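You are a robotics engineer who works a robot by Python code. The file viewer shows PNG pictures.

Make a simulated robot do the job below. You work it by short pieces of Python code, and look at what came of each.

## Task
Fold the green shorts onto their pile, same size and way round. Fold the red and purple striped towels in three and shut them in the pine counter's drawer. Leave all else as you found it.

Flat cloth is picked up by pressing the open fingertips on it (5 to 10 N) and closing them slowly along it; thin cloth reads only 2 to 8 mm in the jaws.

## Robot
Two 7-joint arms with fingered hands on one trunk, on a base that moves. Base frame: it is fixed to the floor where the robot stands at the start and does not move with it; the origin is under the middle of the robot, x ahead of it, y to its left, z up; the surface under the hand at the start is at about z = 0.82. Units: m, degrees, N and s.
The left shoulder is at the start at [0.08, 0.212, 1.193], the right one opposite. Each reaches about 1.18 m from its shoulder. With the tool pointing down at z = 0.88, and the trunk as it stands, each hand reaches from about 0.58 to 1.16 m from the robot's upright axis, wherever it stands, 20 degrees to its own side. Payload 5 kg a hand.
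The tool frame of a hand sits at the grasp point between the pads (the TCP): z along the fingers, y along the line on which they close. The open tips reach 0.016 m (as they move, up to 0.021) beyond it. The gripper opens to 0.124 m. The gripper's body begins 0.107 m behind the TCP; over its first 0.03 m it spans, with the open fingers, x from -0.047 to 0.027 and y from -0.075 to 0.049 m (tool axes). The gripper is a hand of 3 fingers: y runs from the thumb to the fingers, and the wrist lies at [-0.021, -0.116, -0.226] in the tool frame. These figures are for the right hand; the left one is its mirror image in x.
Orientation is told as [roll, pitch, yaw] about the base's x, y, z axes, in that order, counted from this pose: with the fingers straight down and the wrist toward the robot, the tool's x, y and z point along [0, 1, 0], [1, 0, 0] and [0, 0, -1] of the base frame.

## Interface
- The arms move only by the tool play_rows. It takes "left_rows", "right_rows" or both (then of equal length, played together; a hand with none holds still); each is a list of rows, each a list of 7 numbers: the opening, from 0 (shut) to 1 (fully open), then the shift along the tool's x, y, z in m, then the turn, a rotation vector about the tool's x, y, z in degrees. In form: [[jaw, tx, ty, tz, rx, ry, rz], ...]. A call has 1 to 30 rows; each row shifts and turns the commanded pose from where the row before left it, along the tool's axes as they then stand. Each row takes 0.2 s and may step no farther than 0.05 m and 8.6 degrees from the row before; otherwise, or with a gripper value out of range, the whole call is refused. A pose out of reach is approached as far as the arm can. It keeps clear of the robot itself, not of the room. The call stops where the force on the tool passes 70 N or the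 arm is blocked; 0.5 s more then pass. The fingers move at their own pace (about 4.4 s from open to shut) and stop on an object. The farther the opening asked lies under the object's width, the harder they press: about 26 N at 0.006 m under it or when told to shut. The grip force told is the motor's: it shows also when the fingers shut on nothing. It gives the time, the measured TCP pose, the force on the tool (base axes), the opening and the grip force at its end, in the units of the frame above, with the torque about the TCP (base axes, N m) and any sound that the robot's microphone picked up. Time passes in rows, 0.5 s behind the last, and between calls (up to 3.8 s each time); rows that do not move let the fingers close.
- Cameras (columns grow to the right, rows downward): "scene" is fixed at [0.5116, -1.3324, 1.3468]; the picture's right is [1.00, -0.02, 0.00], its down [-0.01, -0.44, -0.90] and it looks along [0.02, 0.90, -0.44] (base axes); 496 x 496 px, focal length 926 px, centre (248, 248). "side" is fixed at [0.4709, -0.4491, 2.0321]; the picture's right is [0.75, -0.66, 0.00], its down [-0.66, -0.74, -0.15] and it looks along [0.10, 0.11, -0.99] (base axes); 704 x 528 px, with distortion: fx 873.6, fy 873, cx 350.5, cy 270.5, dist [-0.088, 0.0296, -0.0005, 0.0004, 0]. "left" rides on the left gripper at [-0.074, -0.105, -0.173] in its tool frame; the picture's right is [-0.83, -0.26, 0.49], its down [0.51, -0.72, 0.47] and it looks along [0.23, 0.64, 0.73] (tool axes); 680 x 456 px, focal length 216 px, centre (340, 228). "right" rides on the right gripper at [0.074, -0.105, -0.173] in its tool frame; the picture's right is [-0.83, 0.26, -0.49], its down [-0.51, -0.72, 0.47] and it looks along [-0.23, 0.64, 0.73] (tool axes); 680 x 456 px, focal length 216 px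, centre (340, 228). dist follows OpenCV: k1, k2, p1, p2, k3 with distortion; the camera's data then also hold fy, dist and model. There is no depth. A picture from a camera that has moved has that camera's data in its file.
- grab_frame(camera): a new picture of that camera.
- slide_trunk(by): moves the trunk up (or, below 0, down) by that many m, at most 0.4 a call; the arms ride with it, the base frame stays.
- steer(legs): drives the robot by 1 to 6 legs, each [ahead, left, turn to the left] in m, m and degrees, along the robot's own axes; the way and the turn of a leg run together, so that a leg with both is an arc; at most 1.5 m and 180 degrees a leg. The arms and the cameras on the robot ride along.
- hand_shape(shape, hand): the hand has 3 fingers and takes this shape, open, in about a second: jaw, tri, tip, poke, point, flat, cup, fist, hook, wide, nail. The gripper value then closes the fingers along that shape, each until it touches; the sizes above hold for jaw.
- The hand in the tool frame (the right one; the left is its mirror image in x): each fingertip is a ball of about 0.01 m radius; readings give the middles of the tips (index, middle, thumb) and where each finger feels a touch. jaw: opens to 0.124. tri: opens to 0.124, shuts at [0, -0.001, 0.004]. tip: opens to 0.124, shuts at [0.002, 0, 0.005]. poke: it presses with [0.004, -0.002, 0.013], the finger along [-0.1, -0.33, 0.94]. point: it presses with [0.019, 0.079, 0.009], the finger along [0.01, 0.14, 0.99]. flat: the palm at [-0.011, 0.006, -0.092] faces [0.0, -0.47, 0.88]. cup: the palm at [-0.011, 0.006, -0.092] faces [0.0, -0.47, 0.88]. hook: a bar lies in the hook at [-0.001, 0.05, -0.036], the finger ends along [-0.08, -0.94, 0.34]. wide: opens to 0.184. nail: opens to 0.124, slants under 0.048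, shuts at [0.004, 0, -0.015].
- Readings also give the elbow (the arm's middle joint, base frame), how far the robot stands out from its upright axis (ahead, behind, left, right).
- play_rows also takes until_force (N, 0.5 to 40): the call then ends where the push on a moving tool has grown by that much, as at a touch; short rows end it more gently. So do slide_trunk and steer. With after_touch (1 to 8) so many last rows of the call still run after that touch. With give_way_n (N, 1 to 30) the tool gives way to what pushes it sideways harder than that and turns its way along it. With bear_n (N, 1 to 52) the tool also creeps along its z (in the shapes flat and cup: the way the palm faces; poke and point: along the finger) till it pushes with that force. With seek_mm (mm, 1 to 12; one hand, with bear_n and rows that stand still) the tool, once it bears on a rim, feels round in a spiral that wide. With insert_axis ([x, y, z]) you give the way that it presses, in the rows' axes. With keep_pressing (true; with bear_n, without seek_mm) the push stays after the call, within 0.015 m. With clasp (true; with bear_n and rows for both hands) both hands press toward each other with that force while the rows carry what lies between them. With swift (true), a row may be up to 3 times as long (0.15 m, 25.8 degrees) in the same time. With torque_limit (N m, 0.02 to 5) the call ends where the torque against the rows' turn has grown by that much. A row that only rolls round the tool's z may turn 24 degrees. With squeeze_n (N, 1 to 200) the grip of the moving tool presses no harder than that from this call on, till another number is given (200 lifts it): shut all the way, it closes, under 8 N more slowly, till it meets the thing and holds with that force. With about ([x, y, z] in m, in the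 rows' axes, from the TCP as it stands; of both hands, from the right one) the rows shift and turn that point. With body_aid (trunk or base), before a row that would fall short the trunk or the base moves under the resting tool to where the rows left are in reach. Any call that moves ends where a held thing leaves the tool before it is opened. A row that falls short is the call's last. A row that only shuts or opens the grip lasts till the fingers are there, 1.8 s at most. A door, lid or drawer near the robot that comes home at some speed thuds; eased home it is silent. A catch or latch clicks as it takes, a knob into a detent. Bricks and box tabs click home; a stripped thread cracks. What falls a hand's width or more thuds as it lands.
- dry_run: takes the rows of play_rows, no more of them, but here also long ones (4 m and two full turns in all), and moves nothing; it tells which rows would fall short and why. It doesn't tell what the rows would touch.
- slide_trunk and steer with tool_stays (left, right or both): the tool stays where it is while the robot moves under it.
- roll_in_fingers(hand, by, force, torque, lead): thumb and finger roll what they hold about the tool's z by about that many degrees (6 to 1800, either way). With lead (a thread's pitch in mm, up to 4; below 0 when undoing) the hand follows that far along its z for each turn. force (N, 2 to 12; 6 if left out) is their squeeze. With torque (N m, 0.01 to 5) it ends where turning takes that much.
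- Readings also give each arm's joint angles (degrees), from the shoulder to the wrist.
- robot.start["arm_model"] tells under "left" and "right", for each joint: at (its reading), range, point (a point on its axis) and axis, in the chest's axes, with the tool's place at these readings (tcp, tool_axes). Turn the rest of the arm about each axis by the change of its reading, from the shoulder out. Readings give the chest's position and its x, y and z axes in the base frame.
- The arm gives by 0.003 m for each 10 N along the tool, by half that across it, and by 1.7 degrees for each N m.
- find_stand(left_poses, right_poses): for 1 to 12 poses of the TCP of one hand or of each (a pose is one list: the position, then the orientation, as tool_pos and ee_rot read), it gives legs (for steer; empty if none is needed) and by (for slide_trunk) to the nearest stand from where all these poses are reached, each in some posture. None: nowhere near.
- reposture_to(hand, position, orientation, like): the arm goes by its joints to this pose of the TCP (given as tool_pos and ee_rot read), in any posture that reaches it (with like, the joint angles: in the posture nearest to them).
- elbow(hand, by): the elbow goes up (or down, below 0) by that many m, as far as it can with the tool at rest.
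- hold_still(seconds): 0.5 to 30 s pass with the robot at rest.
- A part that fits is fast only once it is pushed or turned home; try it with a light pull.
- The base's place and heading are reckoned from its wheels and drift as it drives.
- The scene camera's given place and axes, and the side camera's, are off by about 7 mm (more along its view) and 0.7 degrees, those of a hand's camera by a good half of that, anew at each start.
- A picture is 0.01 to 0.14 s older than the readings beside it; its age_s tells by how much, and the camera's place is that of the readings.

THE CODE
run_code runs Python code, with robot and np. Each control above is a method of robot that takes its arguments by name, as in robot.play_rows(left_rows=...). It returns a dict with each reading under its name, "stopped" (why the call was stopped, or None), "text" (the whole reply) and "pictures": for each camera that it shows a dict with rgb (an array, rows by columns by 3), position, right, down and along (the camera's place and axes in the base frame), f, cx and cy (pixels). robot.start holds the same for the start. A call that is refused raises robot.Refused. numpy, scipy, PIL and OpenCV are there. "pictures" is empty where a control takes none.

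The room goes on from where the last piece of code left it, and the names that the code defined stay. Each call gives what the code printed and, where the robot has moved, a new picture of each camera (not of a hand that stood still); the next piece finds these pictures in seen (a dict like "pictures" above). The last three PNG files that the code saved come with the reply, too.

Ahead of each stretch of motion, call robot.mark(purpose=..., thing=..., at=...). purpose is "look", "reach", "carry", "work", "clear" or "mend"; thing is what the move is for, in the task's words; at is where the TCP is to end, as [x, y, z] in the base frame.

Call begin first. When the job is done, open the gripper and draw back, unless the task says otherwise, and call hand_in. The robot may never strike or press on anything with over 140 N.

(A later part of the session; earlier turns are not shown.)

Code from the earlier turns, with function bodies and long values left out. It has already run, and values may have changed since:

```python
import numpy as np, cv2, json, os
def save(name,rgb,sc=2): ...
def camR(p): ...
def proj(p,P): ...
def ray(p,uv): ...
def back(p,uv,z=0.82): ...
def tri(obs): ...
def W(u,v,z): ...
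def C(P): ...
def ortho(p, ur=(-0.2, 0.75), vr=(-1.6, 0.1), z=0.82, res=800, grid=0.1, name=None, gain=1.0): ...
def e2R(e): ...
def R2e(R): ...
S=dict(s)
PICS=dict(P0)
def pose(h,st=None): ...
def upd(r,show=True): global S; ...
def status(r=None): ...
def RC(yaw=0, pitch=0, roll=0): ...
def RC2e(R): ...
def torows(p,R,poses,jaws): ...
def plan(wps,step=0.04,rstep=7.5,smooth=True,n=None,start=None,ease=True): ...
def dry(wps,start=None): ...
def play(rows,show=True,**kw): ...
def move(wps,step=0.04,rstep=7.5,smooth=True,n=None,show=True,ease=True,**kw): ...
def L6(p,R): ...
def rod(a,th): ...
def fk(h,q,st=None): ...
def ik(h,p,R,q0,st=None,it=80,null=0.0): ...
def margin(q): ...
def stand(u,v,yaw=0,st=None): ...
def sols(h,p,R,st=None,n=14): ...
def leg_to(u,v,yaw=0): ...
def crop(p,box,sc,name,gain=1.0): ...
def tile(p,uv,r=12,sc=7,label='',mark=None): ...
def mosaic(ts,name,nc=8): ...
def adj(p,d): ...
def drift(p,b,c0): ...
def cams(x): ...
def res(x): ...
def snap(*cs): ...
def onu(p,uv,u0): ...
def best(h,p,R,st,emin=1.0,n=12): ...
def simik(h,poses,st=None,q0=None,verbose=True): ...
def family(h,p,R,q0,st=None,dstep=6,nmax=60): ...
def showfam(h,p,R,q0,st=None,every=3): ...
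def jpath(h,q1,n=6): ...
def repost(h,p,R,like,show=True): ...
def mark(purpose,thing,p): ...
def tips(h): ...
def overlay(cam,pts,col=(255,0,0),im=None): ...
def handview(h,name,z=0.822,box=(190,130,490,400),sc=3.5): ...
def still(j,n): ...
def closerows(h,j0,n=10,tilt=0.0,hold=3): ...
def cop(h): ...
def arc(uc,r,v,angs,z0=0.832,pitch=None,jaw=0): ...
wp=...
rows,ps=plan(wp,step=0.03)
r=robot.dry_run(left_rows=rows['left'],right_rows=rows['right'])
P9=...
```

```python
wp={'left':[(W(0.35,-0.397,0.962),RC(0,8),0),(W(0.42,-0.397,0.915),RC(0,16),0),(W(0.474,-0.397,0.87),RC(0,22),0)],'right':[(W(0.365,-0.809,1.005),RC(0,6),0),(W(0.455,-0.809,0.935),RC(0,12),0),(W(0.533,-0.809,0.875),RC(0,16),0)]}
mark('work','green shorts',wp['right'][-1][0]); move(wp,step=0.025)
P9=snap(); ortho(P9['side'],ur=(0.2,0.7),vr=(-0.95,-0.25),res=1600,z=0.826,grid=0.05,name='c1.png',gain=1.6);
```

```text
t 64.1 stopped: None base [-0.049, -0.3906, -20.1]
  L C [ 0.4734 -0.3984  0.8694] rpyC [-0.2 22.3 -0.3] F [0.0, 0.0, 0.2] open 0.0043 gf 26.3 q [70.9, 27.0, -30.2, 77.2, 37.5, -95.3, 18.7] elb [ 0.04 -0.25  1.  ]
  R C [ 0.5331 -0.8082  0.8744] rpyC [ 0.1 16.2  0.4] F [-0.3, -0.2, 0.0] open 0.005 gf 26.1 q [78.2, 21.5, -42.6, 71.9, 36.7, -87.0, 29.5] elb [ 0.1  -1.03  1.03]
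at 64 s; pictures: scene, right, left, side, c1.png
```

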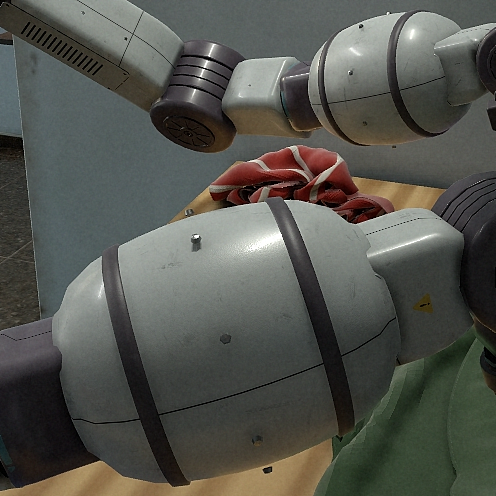

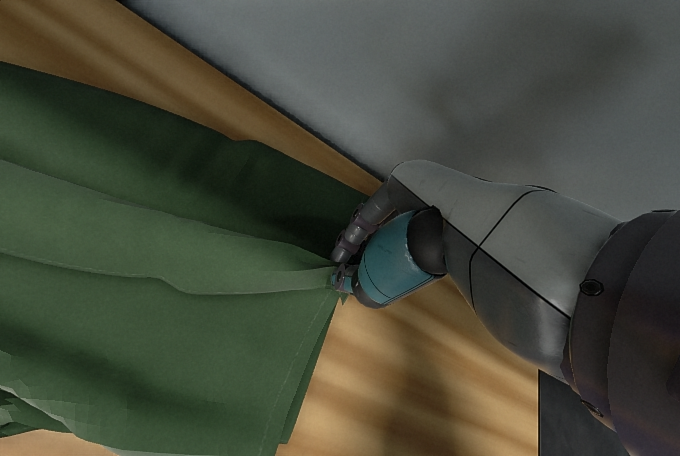

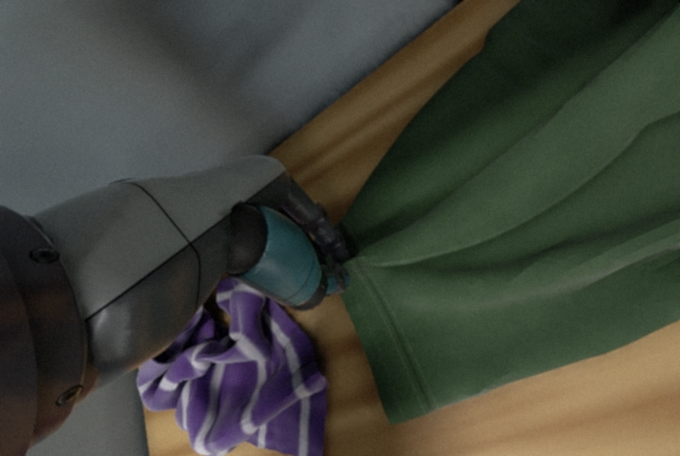

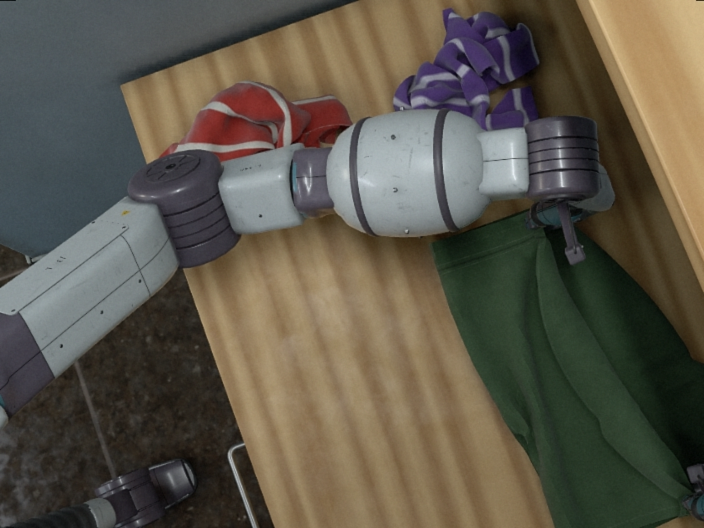

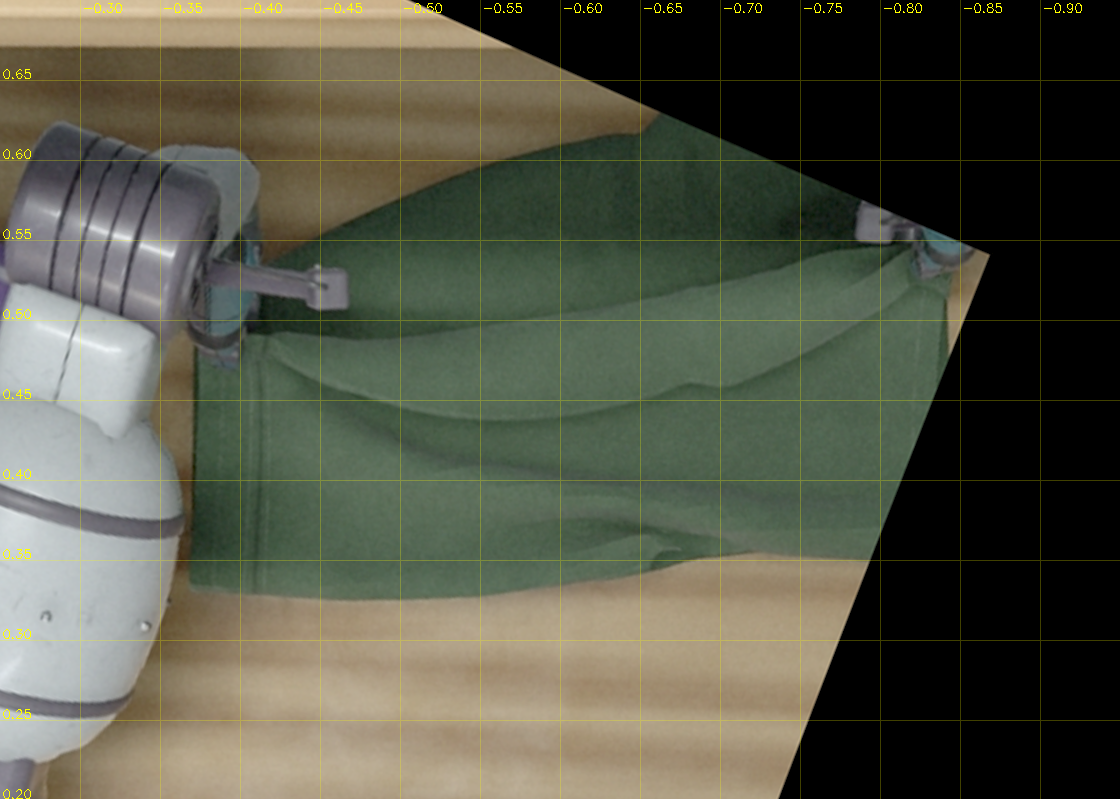

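```python
wp={'left':[(W(0.485,-0.394,0.872),RC(0,24),0)],'right':[(W(0.556,-0.813,0.878),RC(0,14),0)]}
mark('work','green shorts',wp['right'][-1][0]); move(wp,n=3)
P9=snap(); ortho(P9['side'],ur=(0.2,0.7),vr=(-0.95,-0.25),res=1600,z=0.826,grid=0.05,name='c1.png',gain=1.6);
```

```text
t 65.2 stopped: None base [-0.049, -0.3906, -20.1]
  L C [ 0.4856 -0.394   0.8719] rpyC [ 0.  23.6  0.2] F [0.3, -0.2, -0.1] open 0.0043 gf 26.0 q [73.0, 26.0, -30.6, 73.3, 37.5, -95.6, 17.6] elb [ 0.06 -0.26  1.01]
  R C [ 0.5561 -0.8126  0.8774] rpyC [ 0.  14.2 -0.2] F [-0.1, 0.3, -0.6] open 0.005 gf 26.2 q [79.5, 20.7, -42.5, 68.7, 35.6, -84.3, 28.6] elb [ 0.11 -1.02  1.04]
at 65 s; pictures: scene, right, left, side, c1.png
```

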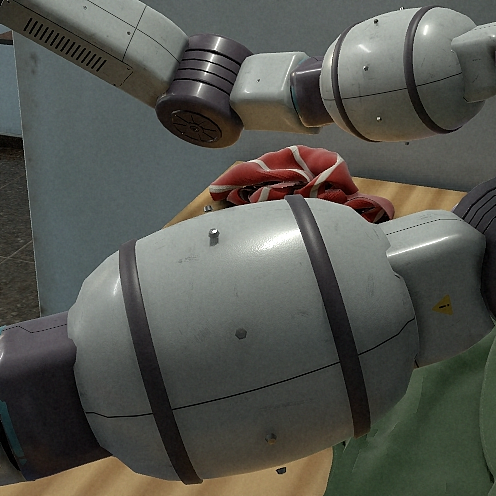

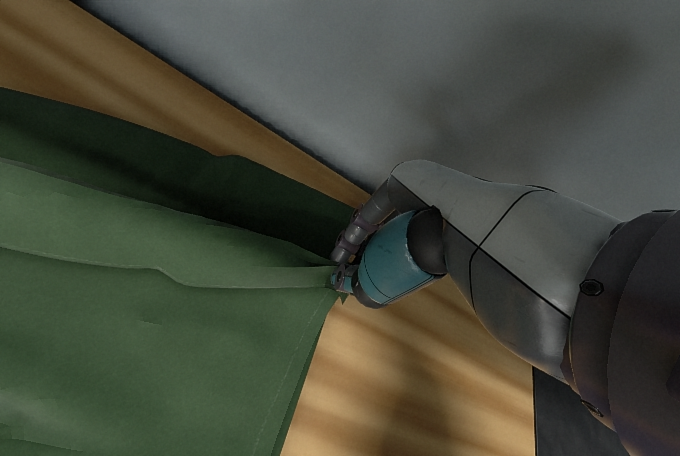

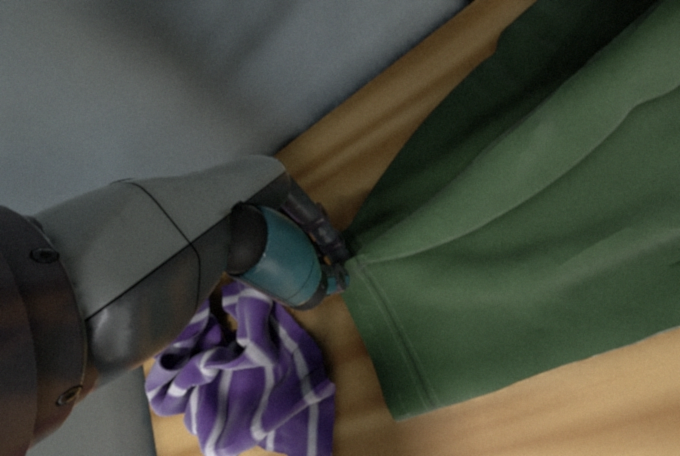

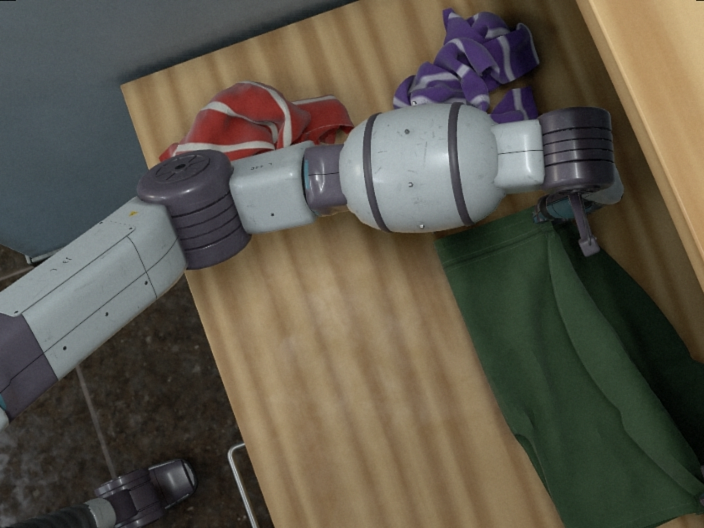

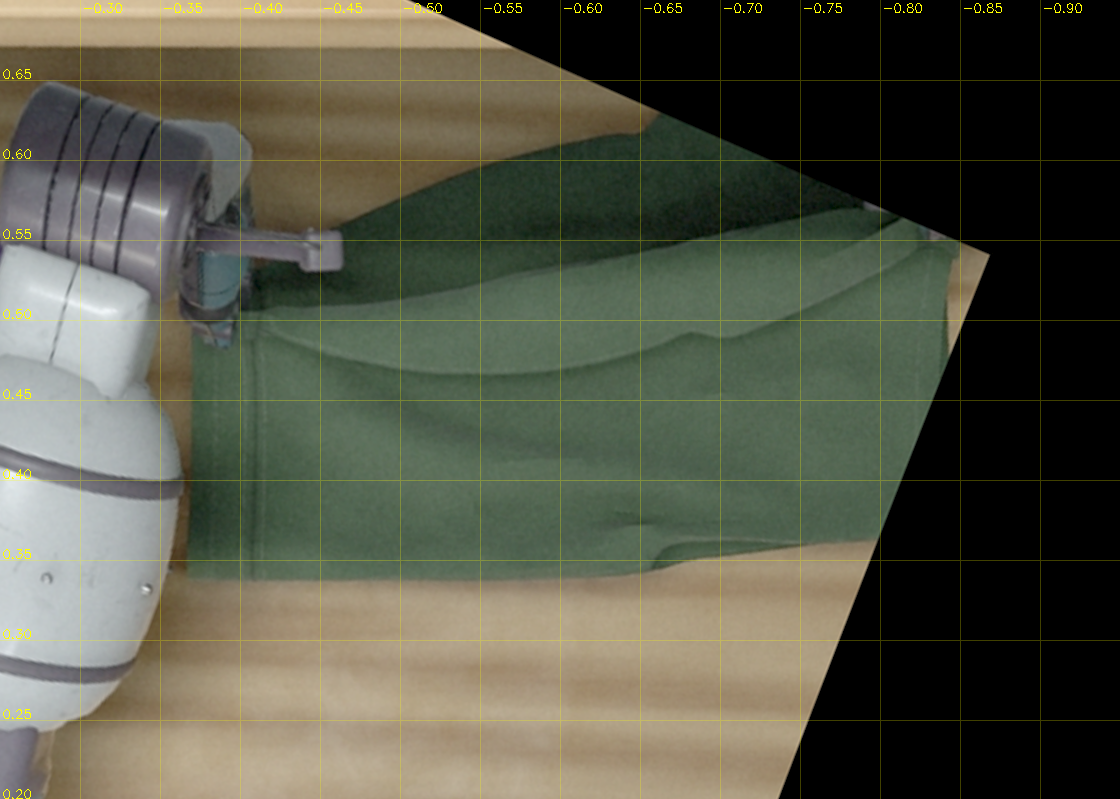

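```python
mark('clear','green shorts',W(0.58,-0.812,0.96))
play({'left':still(0.28,2),'right':still(0.28,2)},show=False)
wp={'left':[(W(0.54,-0.394,0.868),RC(0,12),0.28),(W(0.545,-0.394,0.92),RC(0,0),0.28),(W(0.47,-0.40,0.98),RC(0,-5),0.28)],'right':[(W(0.598,-0.812,0.875),RC(0,0),0.28),(W(0.60,-0.812,0.93),RC(0,-8),0.28),(W(0.52,-0.83,1.0),RC(10,-10),0.28)]}
move(wp,step=0.025)
P9=snap(); ortho(P9['side'],ur=(0.2,0.7),vr=(-0.95,-0.25),res=1600,z=0.826,grid=0.05,name='c1.png',gain=1.6);
```

```text
t 69.3 stopped: None base [-0.049, -0.3906, -20.1]
  L C [ 0.4696 -0.4001  0.9803] rpyC [ 0.1 -4.9  0.1] F [0.0, -0.1, 0.3] open 0.0336 gf 0.0 q [63.9, 34.0, -25.1, 101.6, 30.0, -84.3, 26.6] elb [-0.01 -0.2   0.99]
  R C [ 0.519  -0.8296  1.0005] rpyC [  0.  -10.4  10. ] F [0.3, -0.7, 0.0] open 0.0349 gf 0.0 q [73.5, 34.2, -39.4, 97.5, 33.7, -73.8, 29.9] elb [ 0.05 -1.13  1.03]
at 69 s; pictures: scene, right, left, side, c1.png
```

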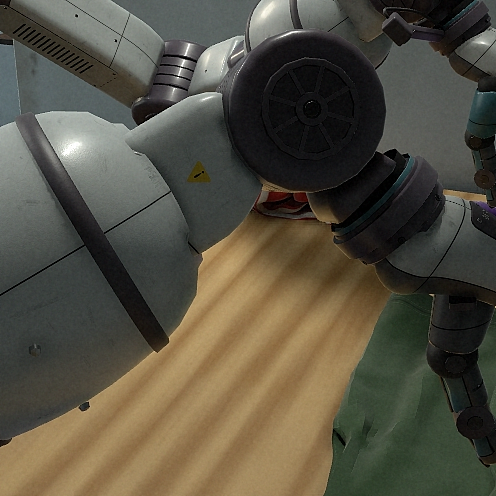

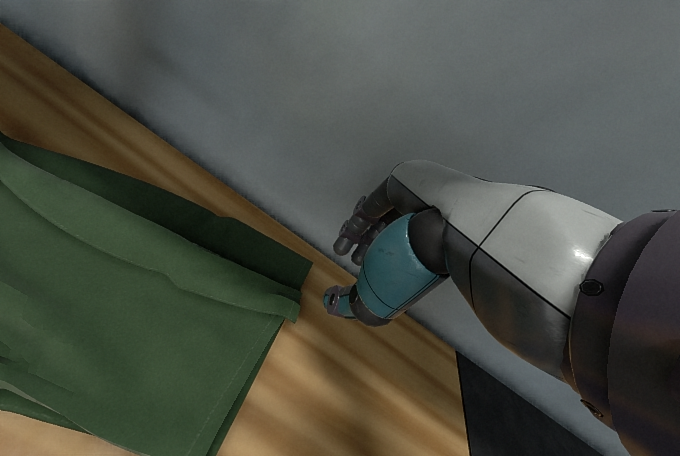

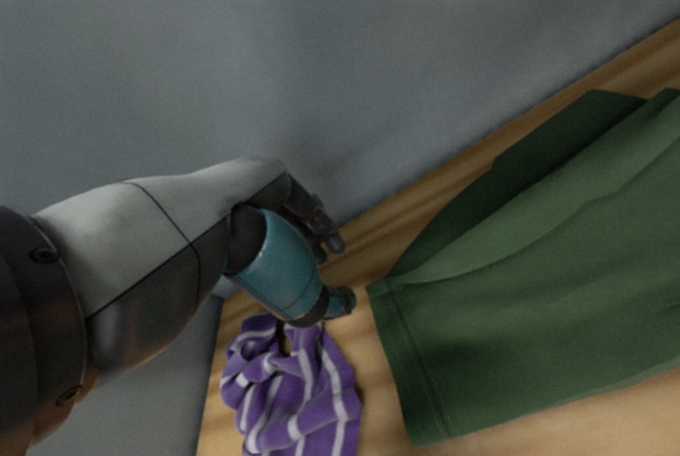

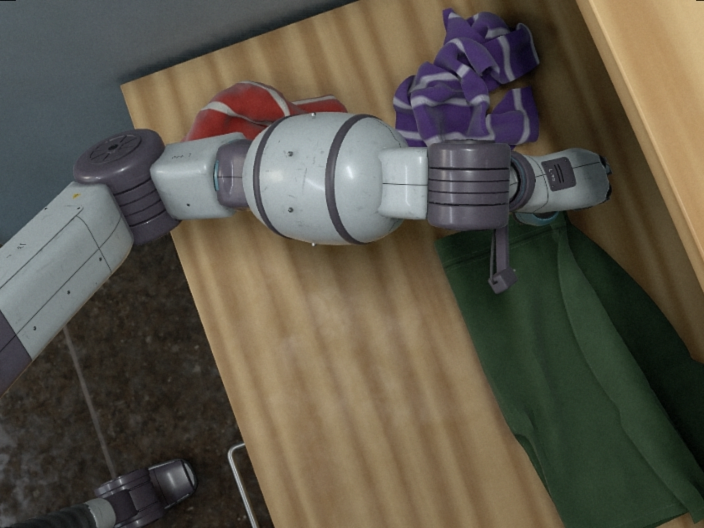

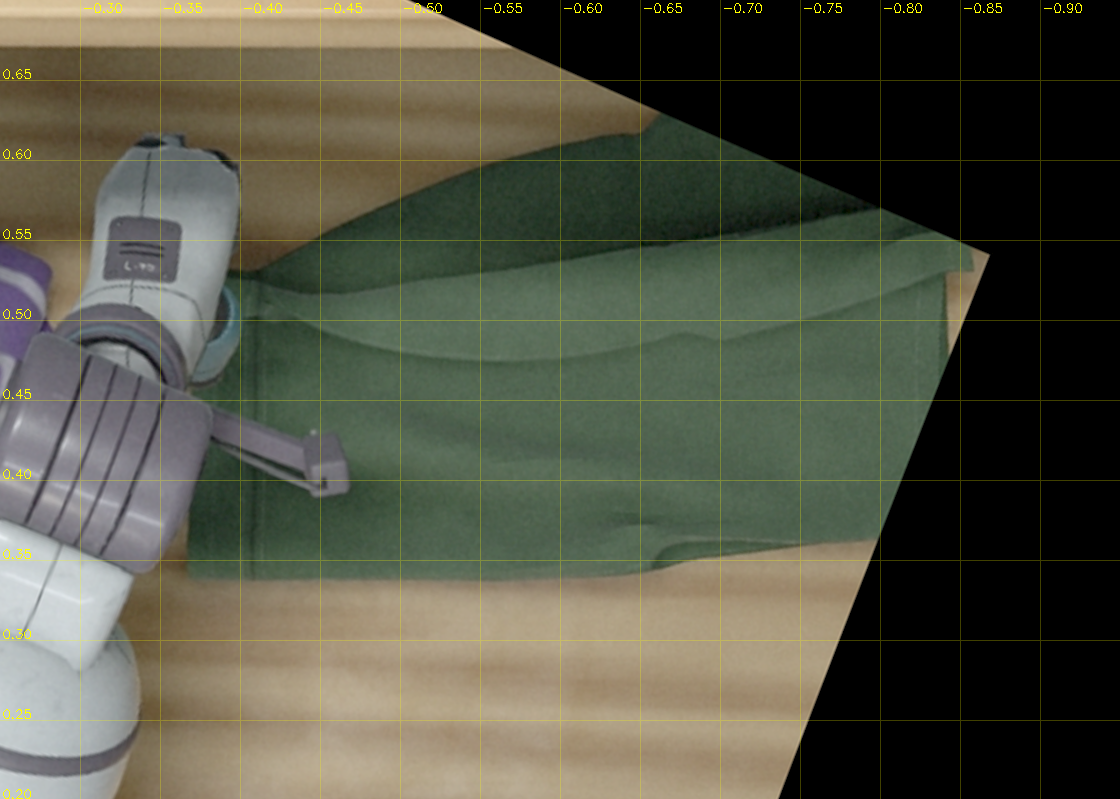

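```python
status()
P9=snap()
crop(P9['right'],(0,120,340,400),4,'c1.png',1.7); crop(P9['left'],(340,60,680,340),4,'c2.png',1.7); crop(P9['side'],(500,200,704,528),3.5,'c3.png',1.7);
```

```text
t 69.3 stopped: None base [-0.049, -0.3906, -20.1]
  L C [ 0.4696 -0.4001  0.9803] rpyC [ 0.1 -4.9  0.1] F [0.0, -0.1, 0.3] open 0.0336 gf 0.0 q [63.9, 34.0, -25.1, 101.6, 30.0, -84.3, 26.6] elb [-0.01 -0.2   0.99]
  R C [ 0.519  -0.8296  1.0005] rpyC [  0.  -10.4  10. ] F [0.3, -0.7, 0.0] open 0.0349 gf 0.0 q [73.5, 34.2, -39.4, 97.5, 33.7, -73.8, 29.9] elb [ 0.05 -1.13  1.03]
at 69 s; pictures: c1.png, c2.png, c3.png
```

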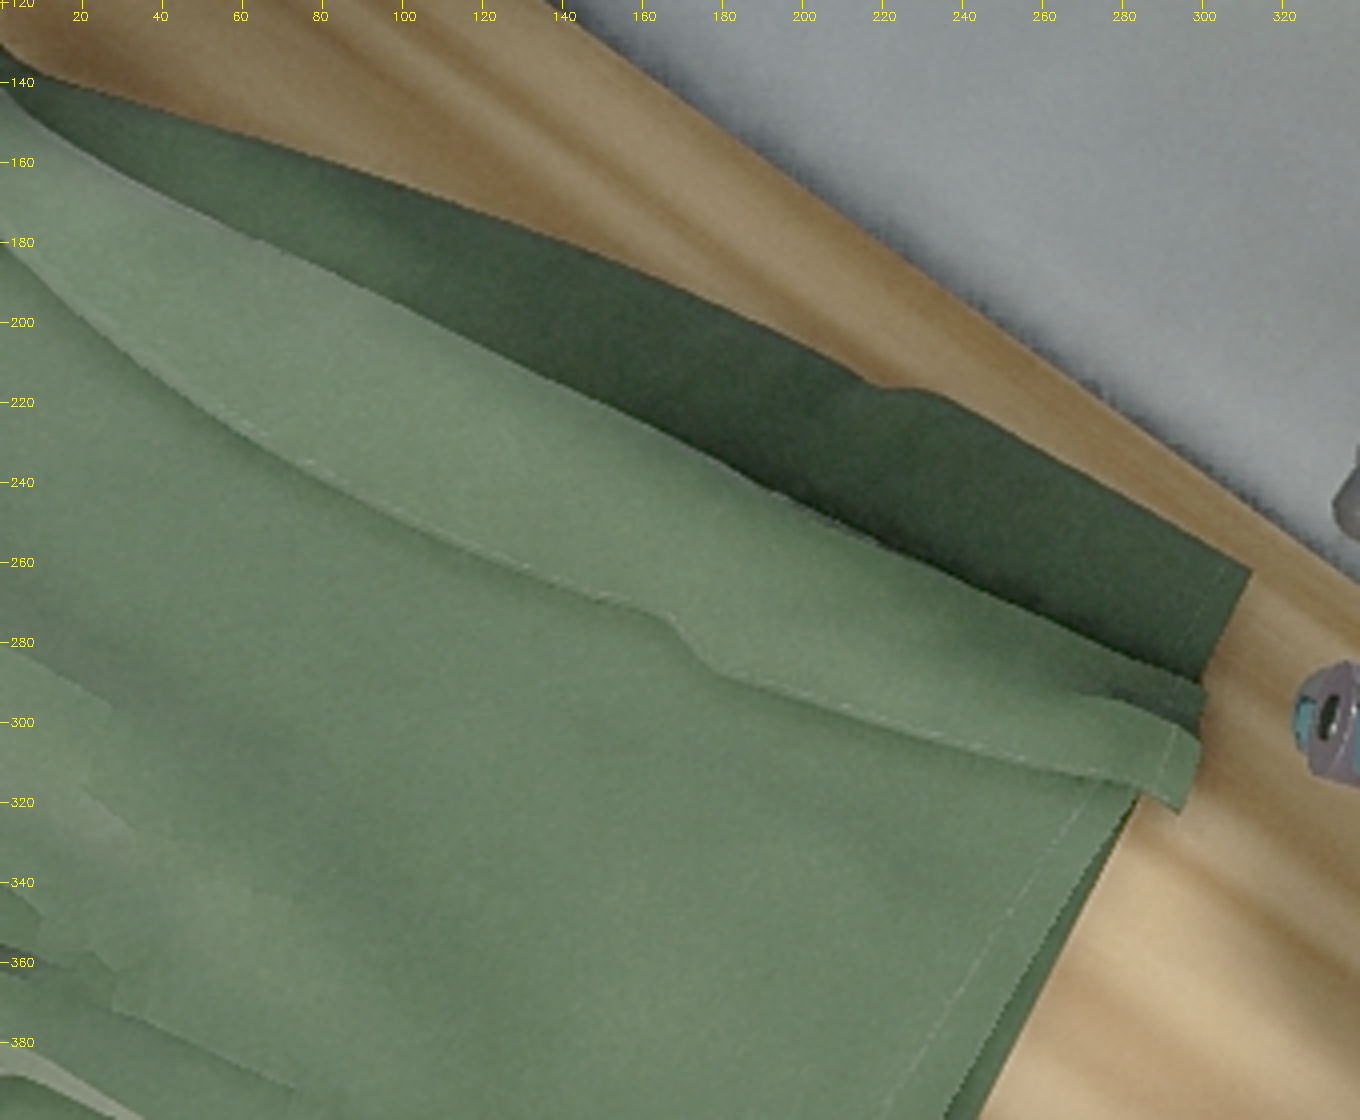

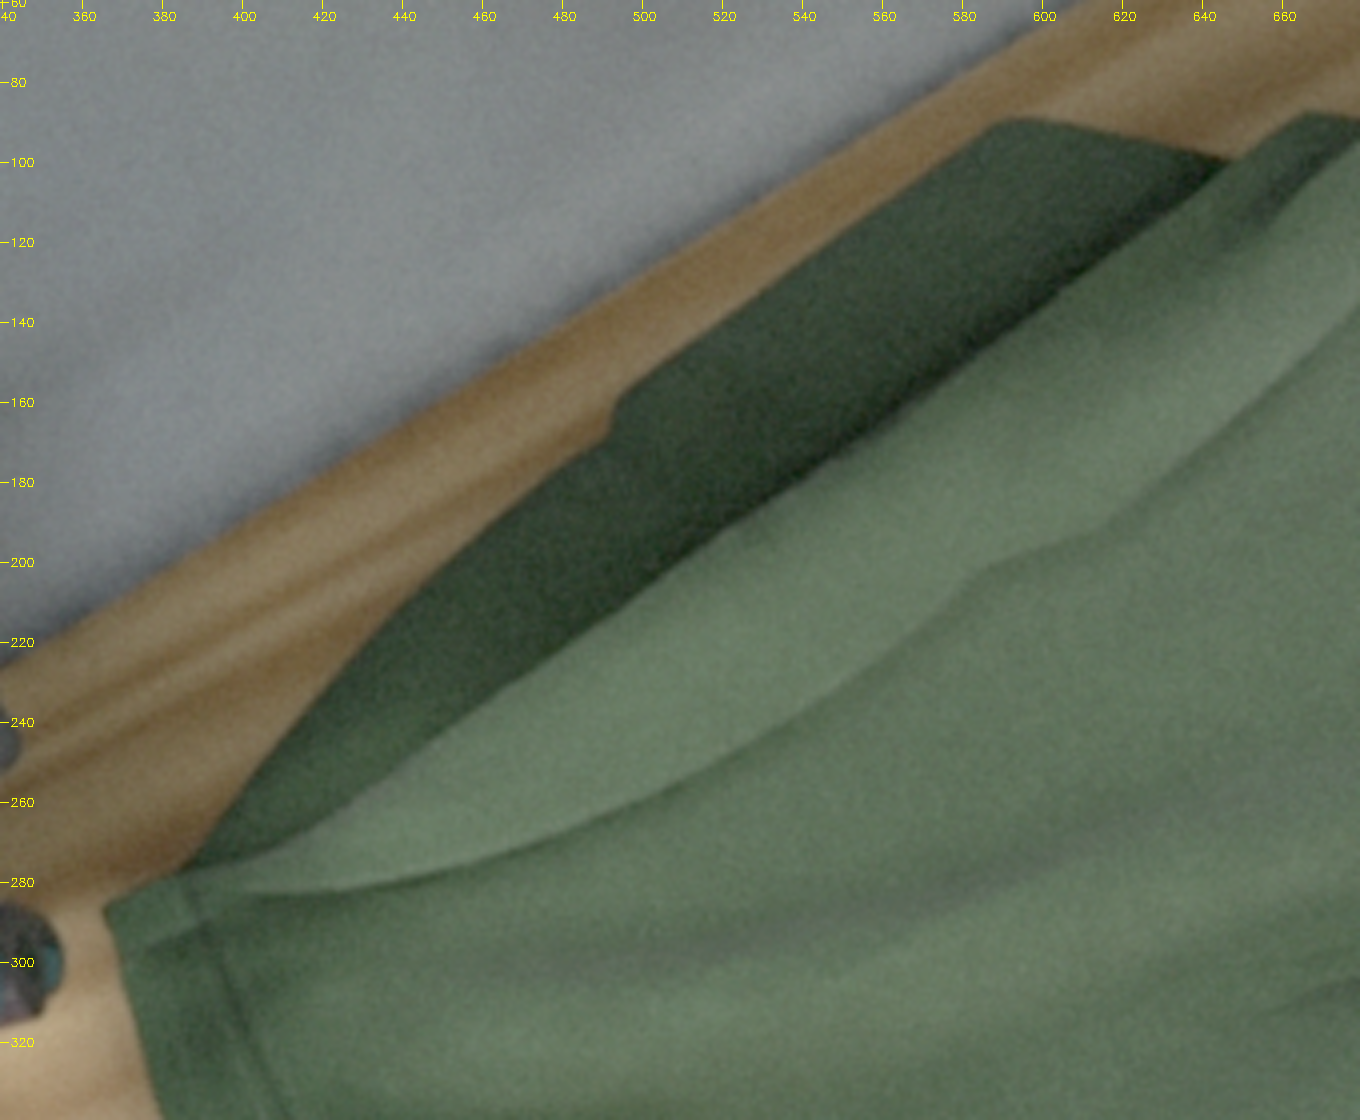

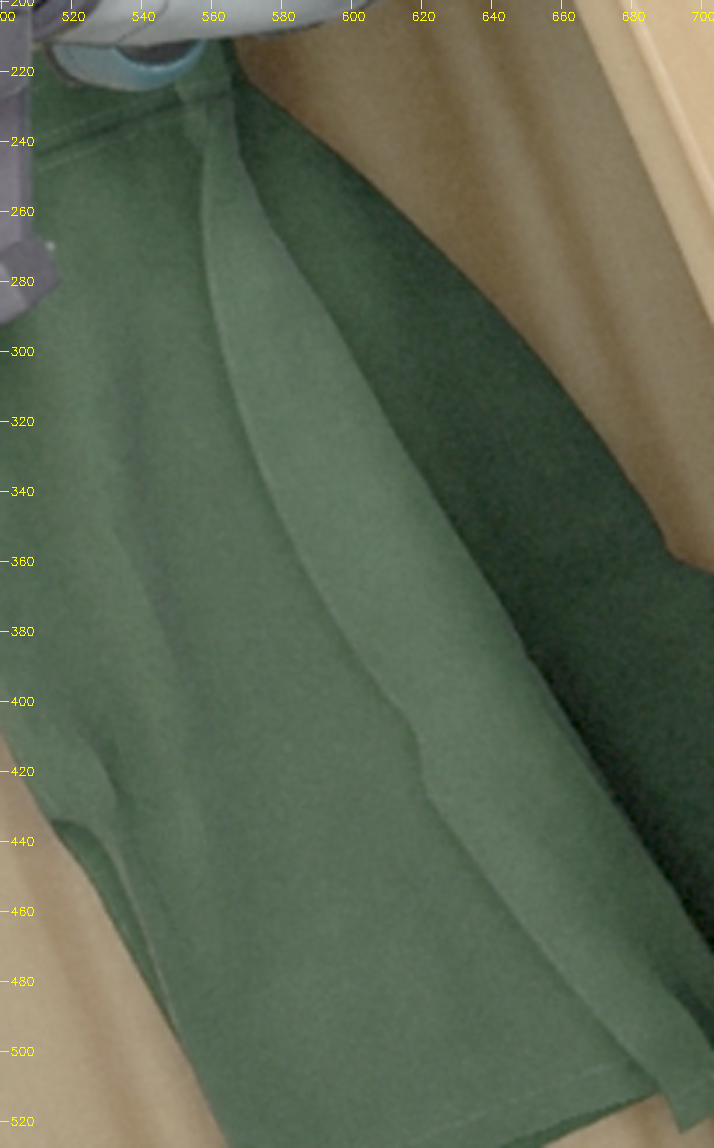

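```python
def T3(*obs):
    X,e=tri([(PICS[c] if isinstance(c,str) else c,uv) for c,uv in obs]); return C(X).round(4),np.round(e,4)
print('notch',T3(('right',(166,274)),('left',(585,202)),('side',(618,408))))
print('notch2',T3(('right',(179,287)),('left',(616,191)),('side',(622,426))))
print('corner',T3(('right',(294,323)),('side',(694,523))))
print('lower notch',T3(('right',(219,217)),('left',(491,168)),('side',(691,357))))
print('lower corner',T3(('right',(312.5,262)),('left',(591,89))),C(back(P9['right'],(312.5,262),0.823)))
print('fold end',T3(('right',(301,291)),('left',(666,88))))
```

```text
notch (array([ 0.4937, -0.6729,  0.8249]), array([0.0017, 0.0017, 0.0029]))
notch2 (array([ 0.4878, -0.6978,  0.8296]), array([0.0015, 0.0012, 0.0021]))
corner (array([ 0.5186, -0.8464,  0.864 ]), array([0.0016, 0.0016]))
lower notch (array([ 0.619 , -0.6456,  0.8192]), array([0.0017, 0.0018, 0.0028]))
lower corner (array([ 0.6562, -0.8273,  0.8228]), array([0.0033, 0.0033])) [ 0.6605 -0.8274  0.823 ]
fold end (array([ 0.577 , -0.8345,  0.8387]), array([0.0037, 0.0037]))
at 69 s; pictures: none, as the robot has not moved
```

```python
wp={'right':[(W(0.47,-0.812,0.90),RC(20,-22),0),(W(0.478,-0.805,0.852),RC(22,-25),0),(W(0.53,-0.795,0.851),RC(22,-25),0),(W(0.605,-0.765,0.851),RC(25,-25),0)]}
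rows,ps=plan(wp,step=0.022); print(len(rows['right']))
r=robot.dry_run(right_rows=rows['right']); print(r['text'].split('\n')[0])
if 'fall short' not in r['text']:
    mark('mend','green shorts',wp['right'][-1][0]); play(rows)
    P9=snap(); ortho(P9['side'],ur=(0.2,0.7),vr=(-0.95,-0.25),res=1600,z=0.826,grid=0.05,name='c1.png',gain=1.6); crop(P9['right'],(0,60,450,400),3,'c2.png',1.6); crop(P9['left'],(340,60,680,340),4,'c3.png',1.7)
```

```text
15
every row is in reach
t 72.8 stopped: None base [-0.049, -0.3906, -20.1]
  L C [ 0.4704 -0.4009  0.9798] rpyC [ 0.1 -4.7 -0. ] F [0.2, -0.2, 0.3] open 0.0336 gf 0.0 q [63.9, 33.9, -25.2, 101.3, 30.1, -84.3, 26.5] elb [-0.01 -0.2   0.99]
  R C [ 0.6049 -0.7651  0.8506] rpyC [  0.2 -24.8  24.9] F [-1.1, 0.4, 0.5] open 0.0 gf 25.4 q [69.2, 28.0, -46.6, 76.4, 37.5, -34.3, 12.4] elb [ 0.04 -1.08  0.99]
at 73 s; pictures: scene, right, side, c1.png, c2.png, c3.png
```

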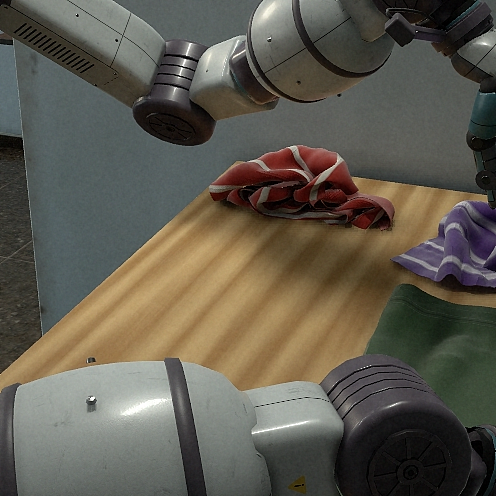

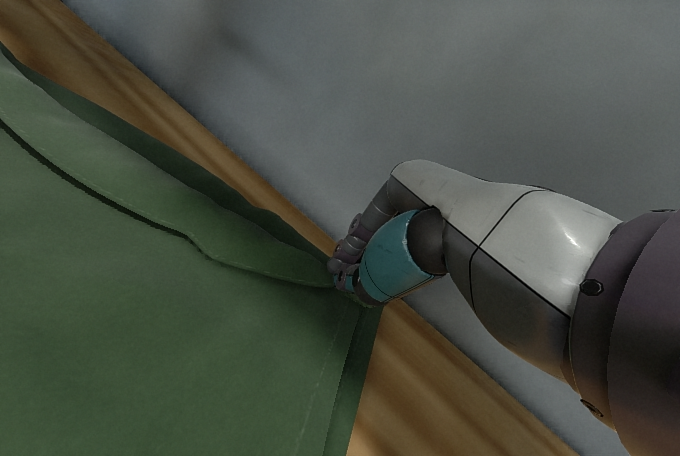

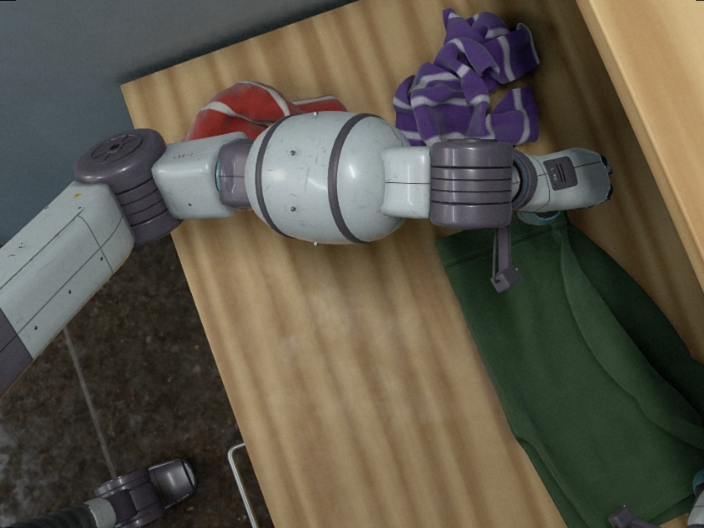

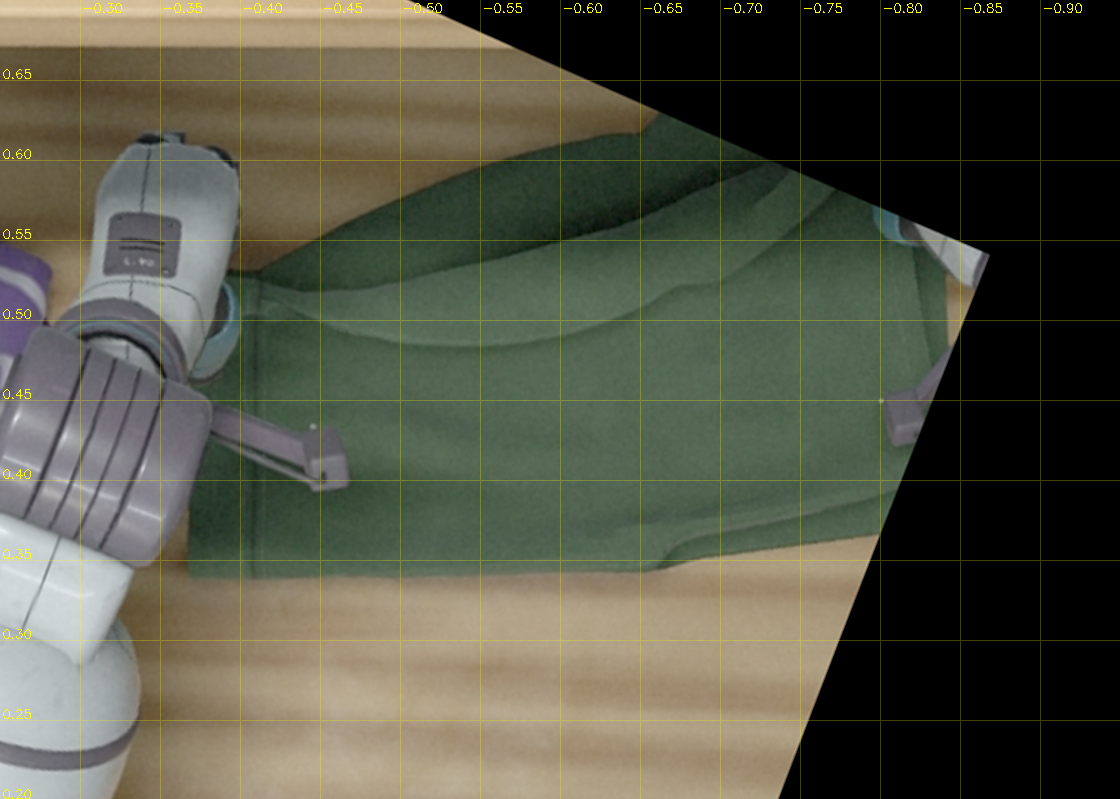

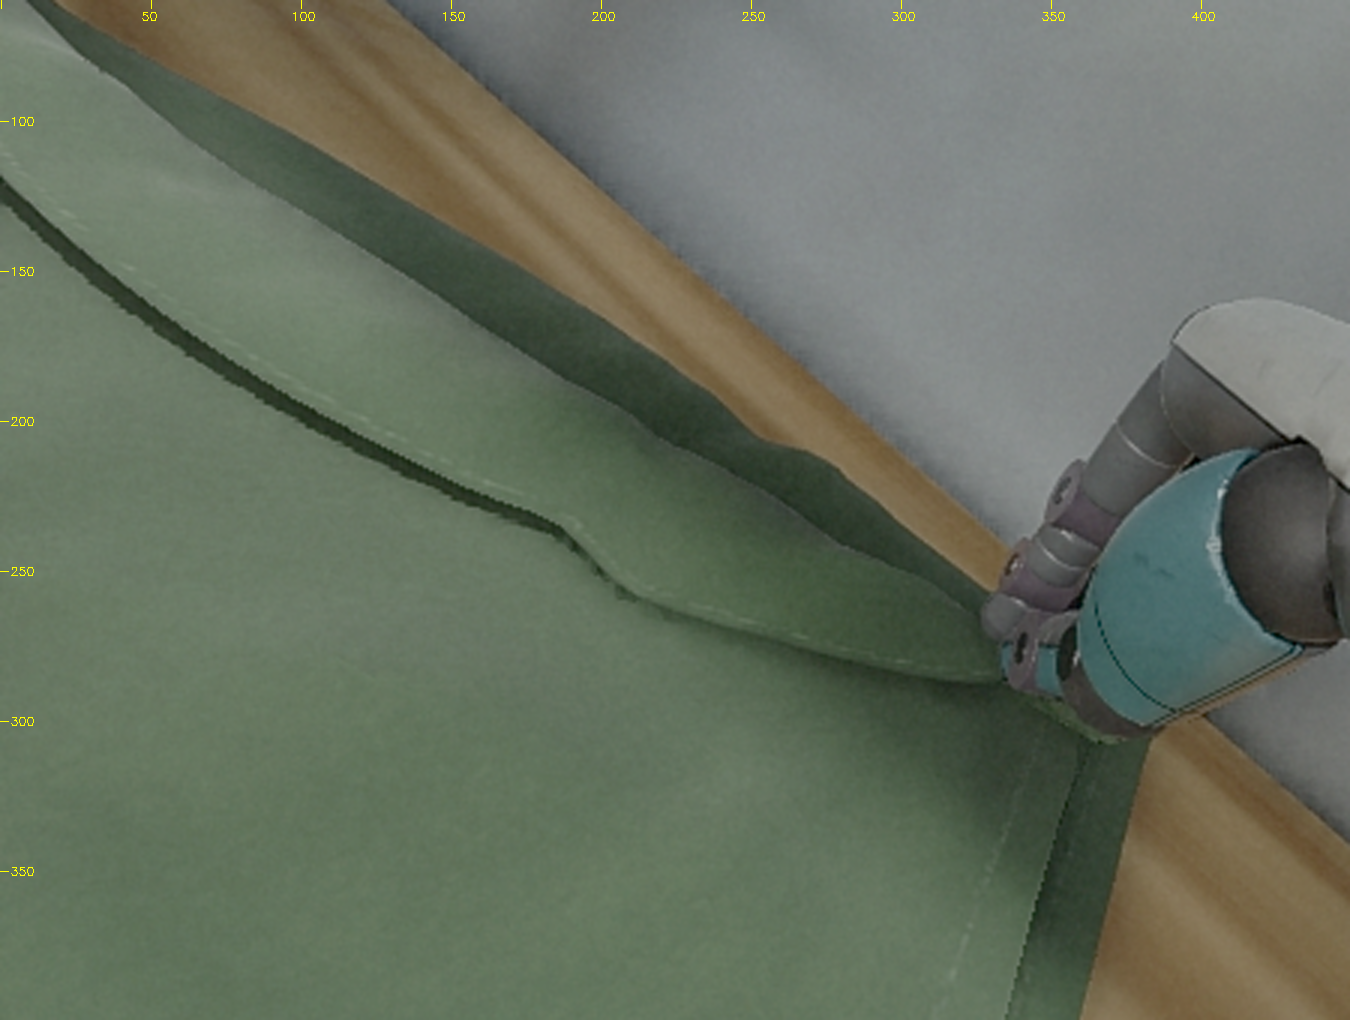

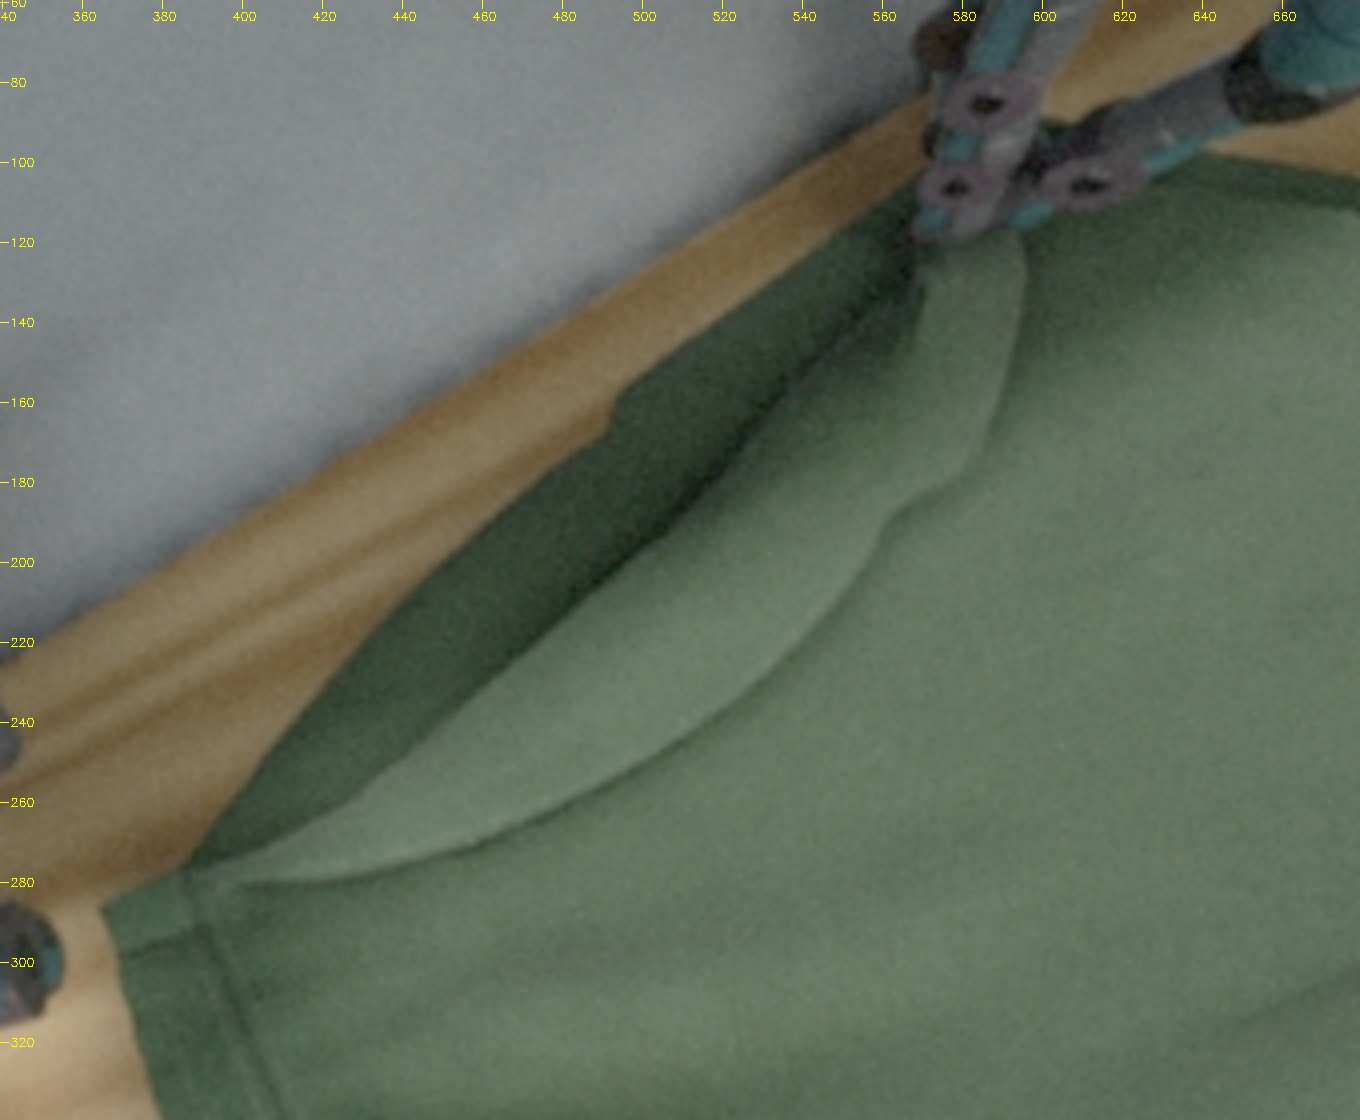

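```python
mark('reach','green shorts',W(0.385,-0.635,0.84))
upd(robot.steer(legs=[leg_to(-0.285,-0.674,1.0)],tool_stays='both')); print(C(S['robot x, y, heading'][:2]+[0]))
wp={'left':[(W(0.40,-0.58,0.92),RC(-70,0),0.42),(W(0.385,-0.635,0.875),RC(-90,0),0.42),(W(0.385,-0.635,0.848),RC(-90,0),0.42)]}
rows,ps=plan(wp,step=0.03); print(len(rows['left'])); simik('left',ps['left'])
r=robot.dry_run(left_rows=rows['left']); print(r['text'].split('\n')[0])
```

```text
t 74.8 stopped: None base [0.0123, -0.4143, -20.0]
  L C [ 0.4667 -0.399   0.98  ] rpyC [-0.  -4.7  0.1] F [0.3, 0.0, 0.4] open 0.0336 gf 0.1 q [57.5, 37.7, -22.5, 112.2, 30.9, -87.6, 30.1] elb [ 0.01 -0.17  0.97]
  R C [ 0.6011 -0.7646  0.8511] rpyC [  0.2 -25.   24.9] F [-0.2, -0.6, 0.0] open 0.0 gf 26.5 q [62.2, 32.2, -44.0, 89.5, 30.6, -38.4, 19.5] elb [ 0.06 -1.11  0.96]
[-0.2865 -0.6739  0.    ]
14
    l [ 58.  38. -23. 113.  33. -87.  27.] 0.0 [ 0.01 -0.17  0.97]
    l [ 58.  38. -24. 113.  42. -83.  16.] 0.0 [ 0.01 -0.17  0.98]
    l [ 59.  38. -27. 112.  51. -81.   5.] 0.0 [ 0.02 -0.17  0.98]
    l [ 61.  36. -30. 109.  59. -80.  -8.] 0.0 [ 0.03 -0.19  0.98]
    l [ 63.  34. -34. 106.  66. -81. -20.] 0.0 [ 0.05 -0.2   0.98]
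    l [ 64.  30. -38. 102.  71. -83. -32.] 0.0 [ 0.06 -0.23  0.97]
    l [ 65.  27. -41.  97.  74. -84. -45.] 0.0 [ 0.07 -0.26  0.96]
    l [ 64.  27. -42.  96.  74. -83. -46.] 0.0003 [ 0.07 -0.26  0.96]
every row is in reach
at 75 s; pictures: scene, right, side
```

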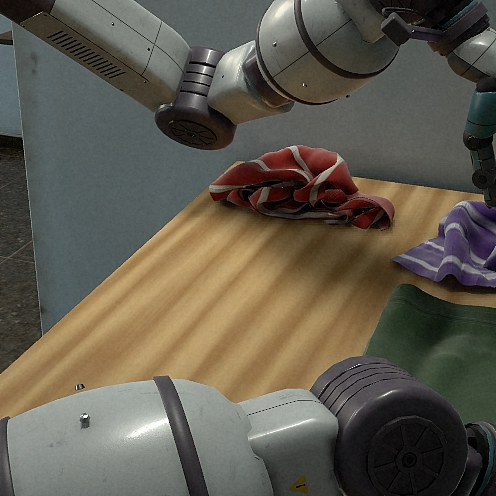

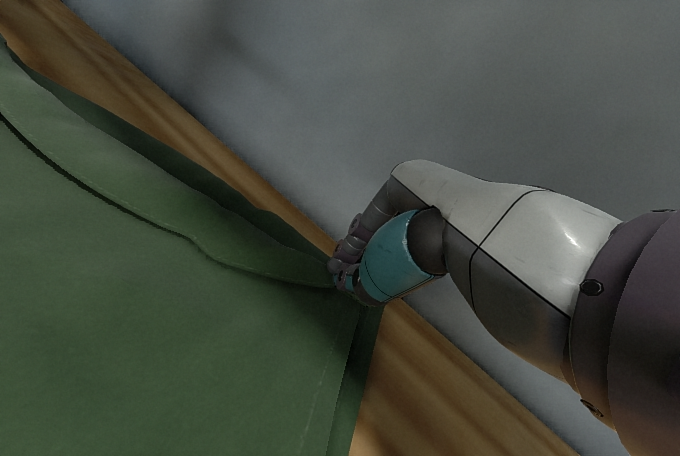

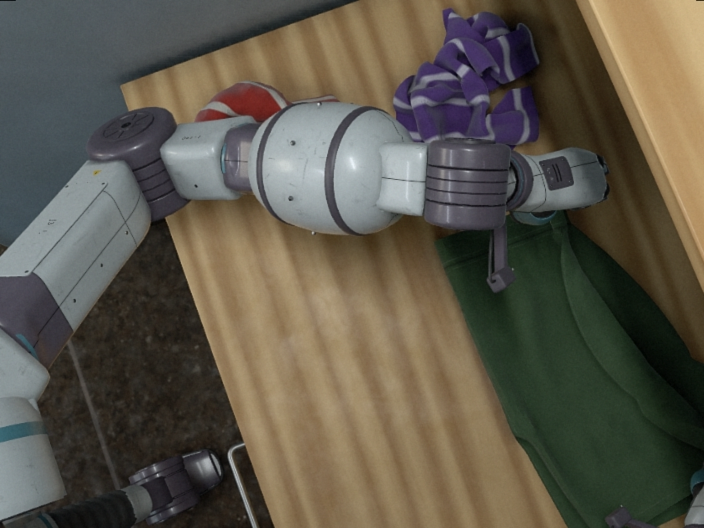

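```python
play(rows,show=False)
r=play({'left':still(0.42,6)},bear_n=8,keep_pressing=True); print(cop('left'))
P9=snap(); crop(P9['left'],(200,60,680,420),2.8,'c3.png',1.6)
```

```text
t 79.8 stopped: None base [0.0125, -0.4144, -20.0]
  L C [ 0.386  -0.6354  0.8351] rpyC [  0.2  -0.1 -89.9] F [0.3, 0.3, 6.2] open 0.053 gf 0.0 q [62.8, 27.0, -41.8, 95.3, 73.0, -81.9, -47.0] elb [ 0.06 -0.26  0.95]
  R C [ 0.6014 -0.7647  0.8504] rpyC [  0.2 -24.9  24.9] F [-0.4, -0.3, 0.1] open 0.0 gf 26.4 q [62.2, 32.2, -44.1, 89.4, 30.6, -38.4, 19.5] elb [ 0.06 -1.11  0.96]
[-0.0045  0.0017]
at 80 s; pictures: scene, left, side, c3.png
```

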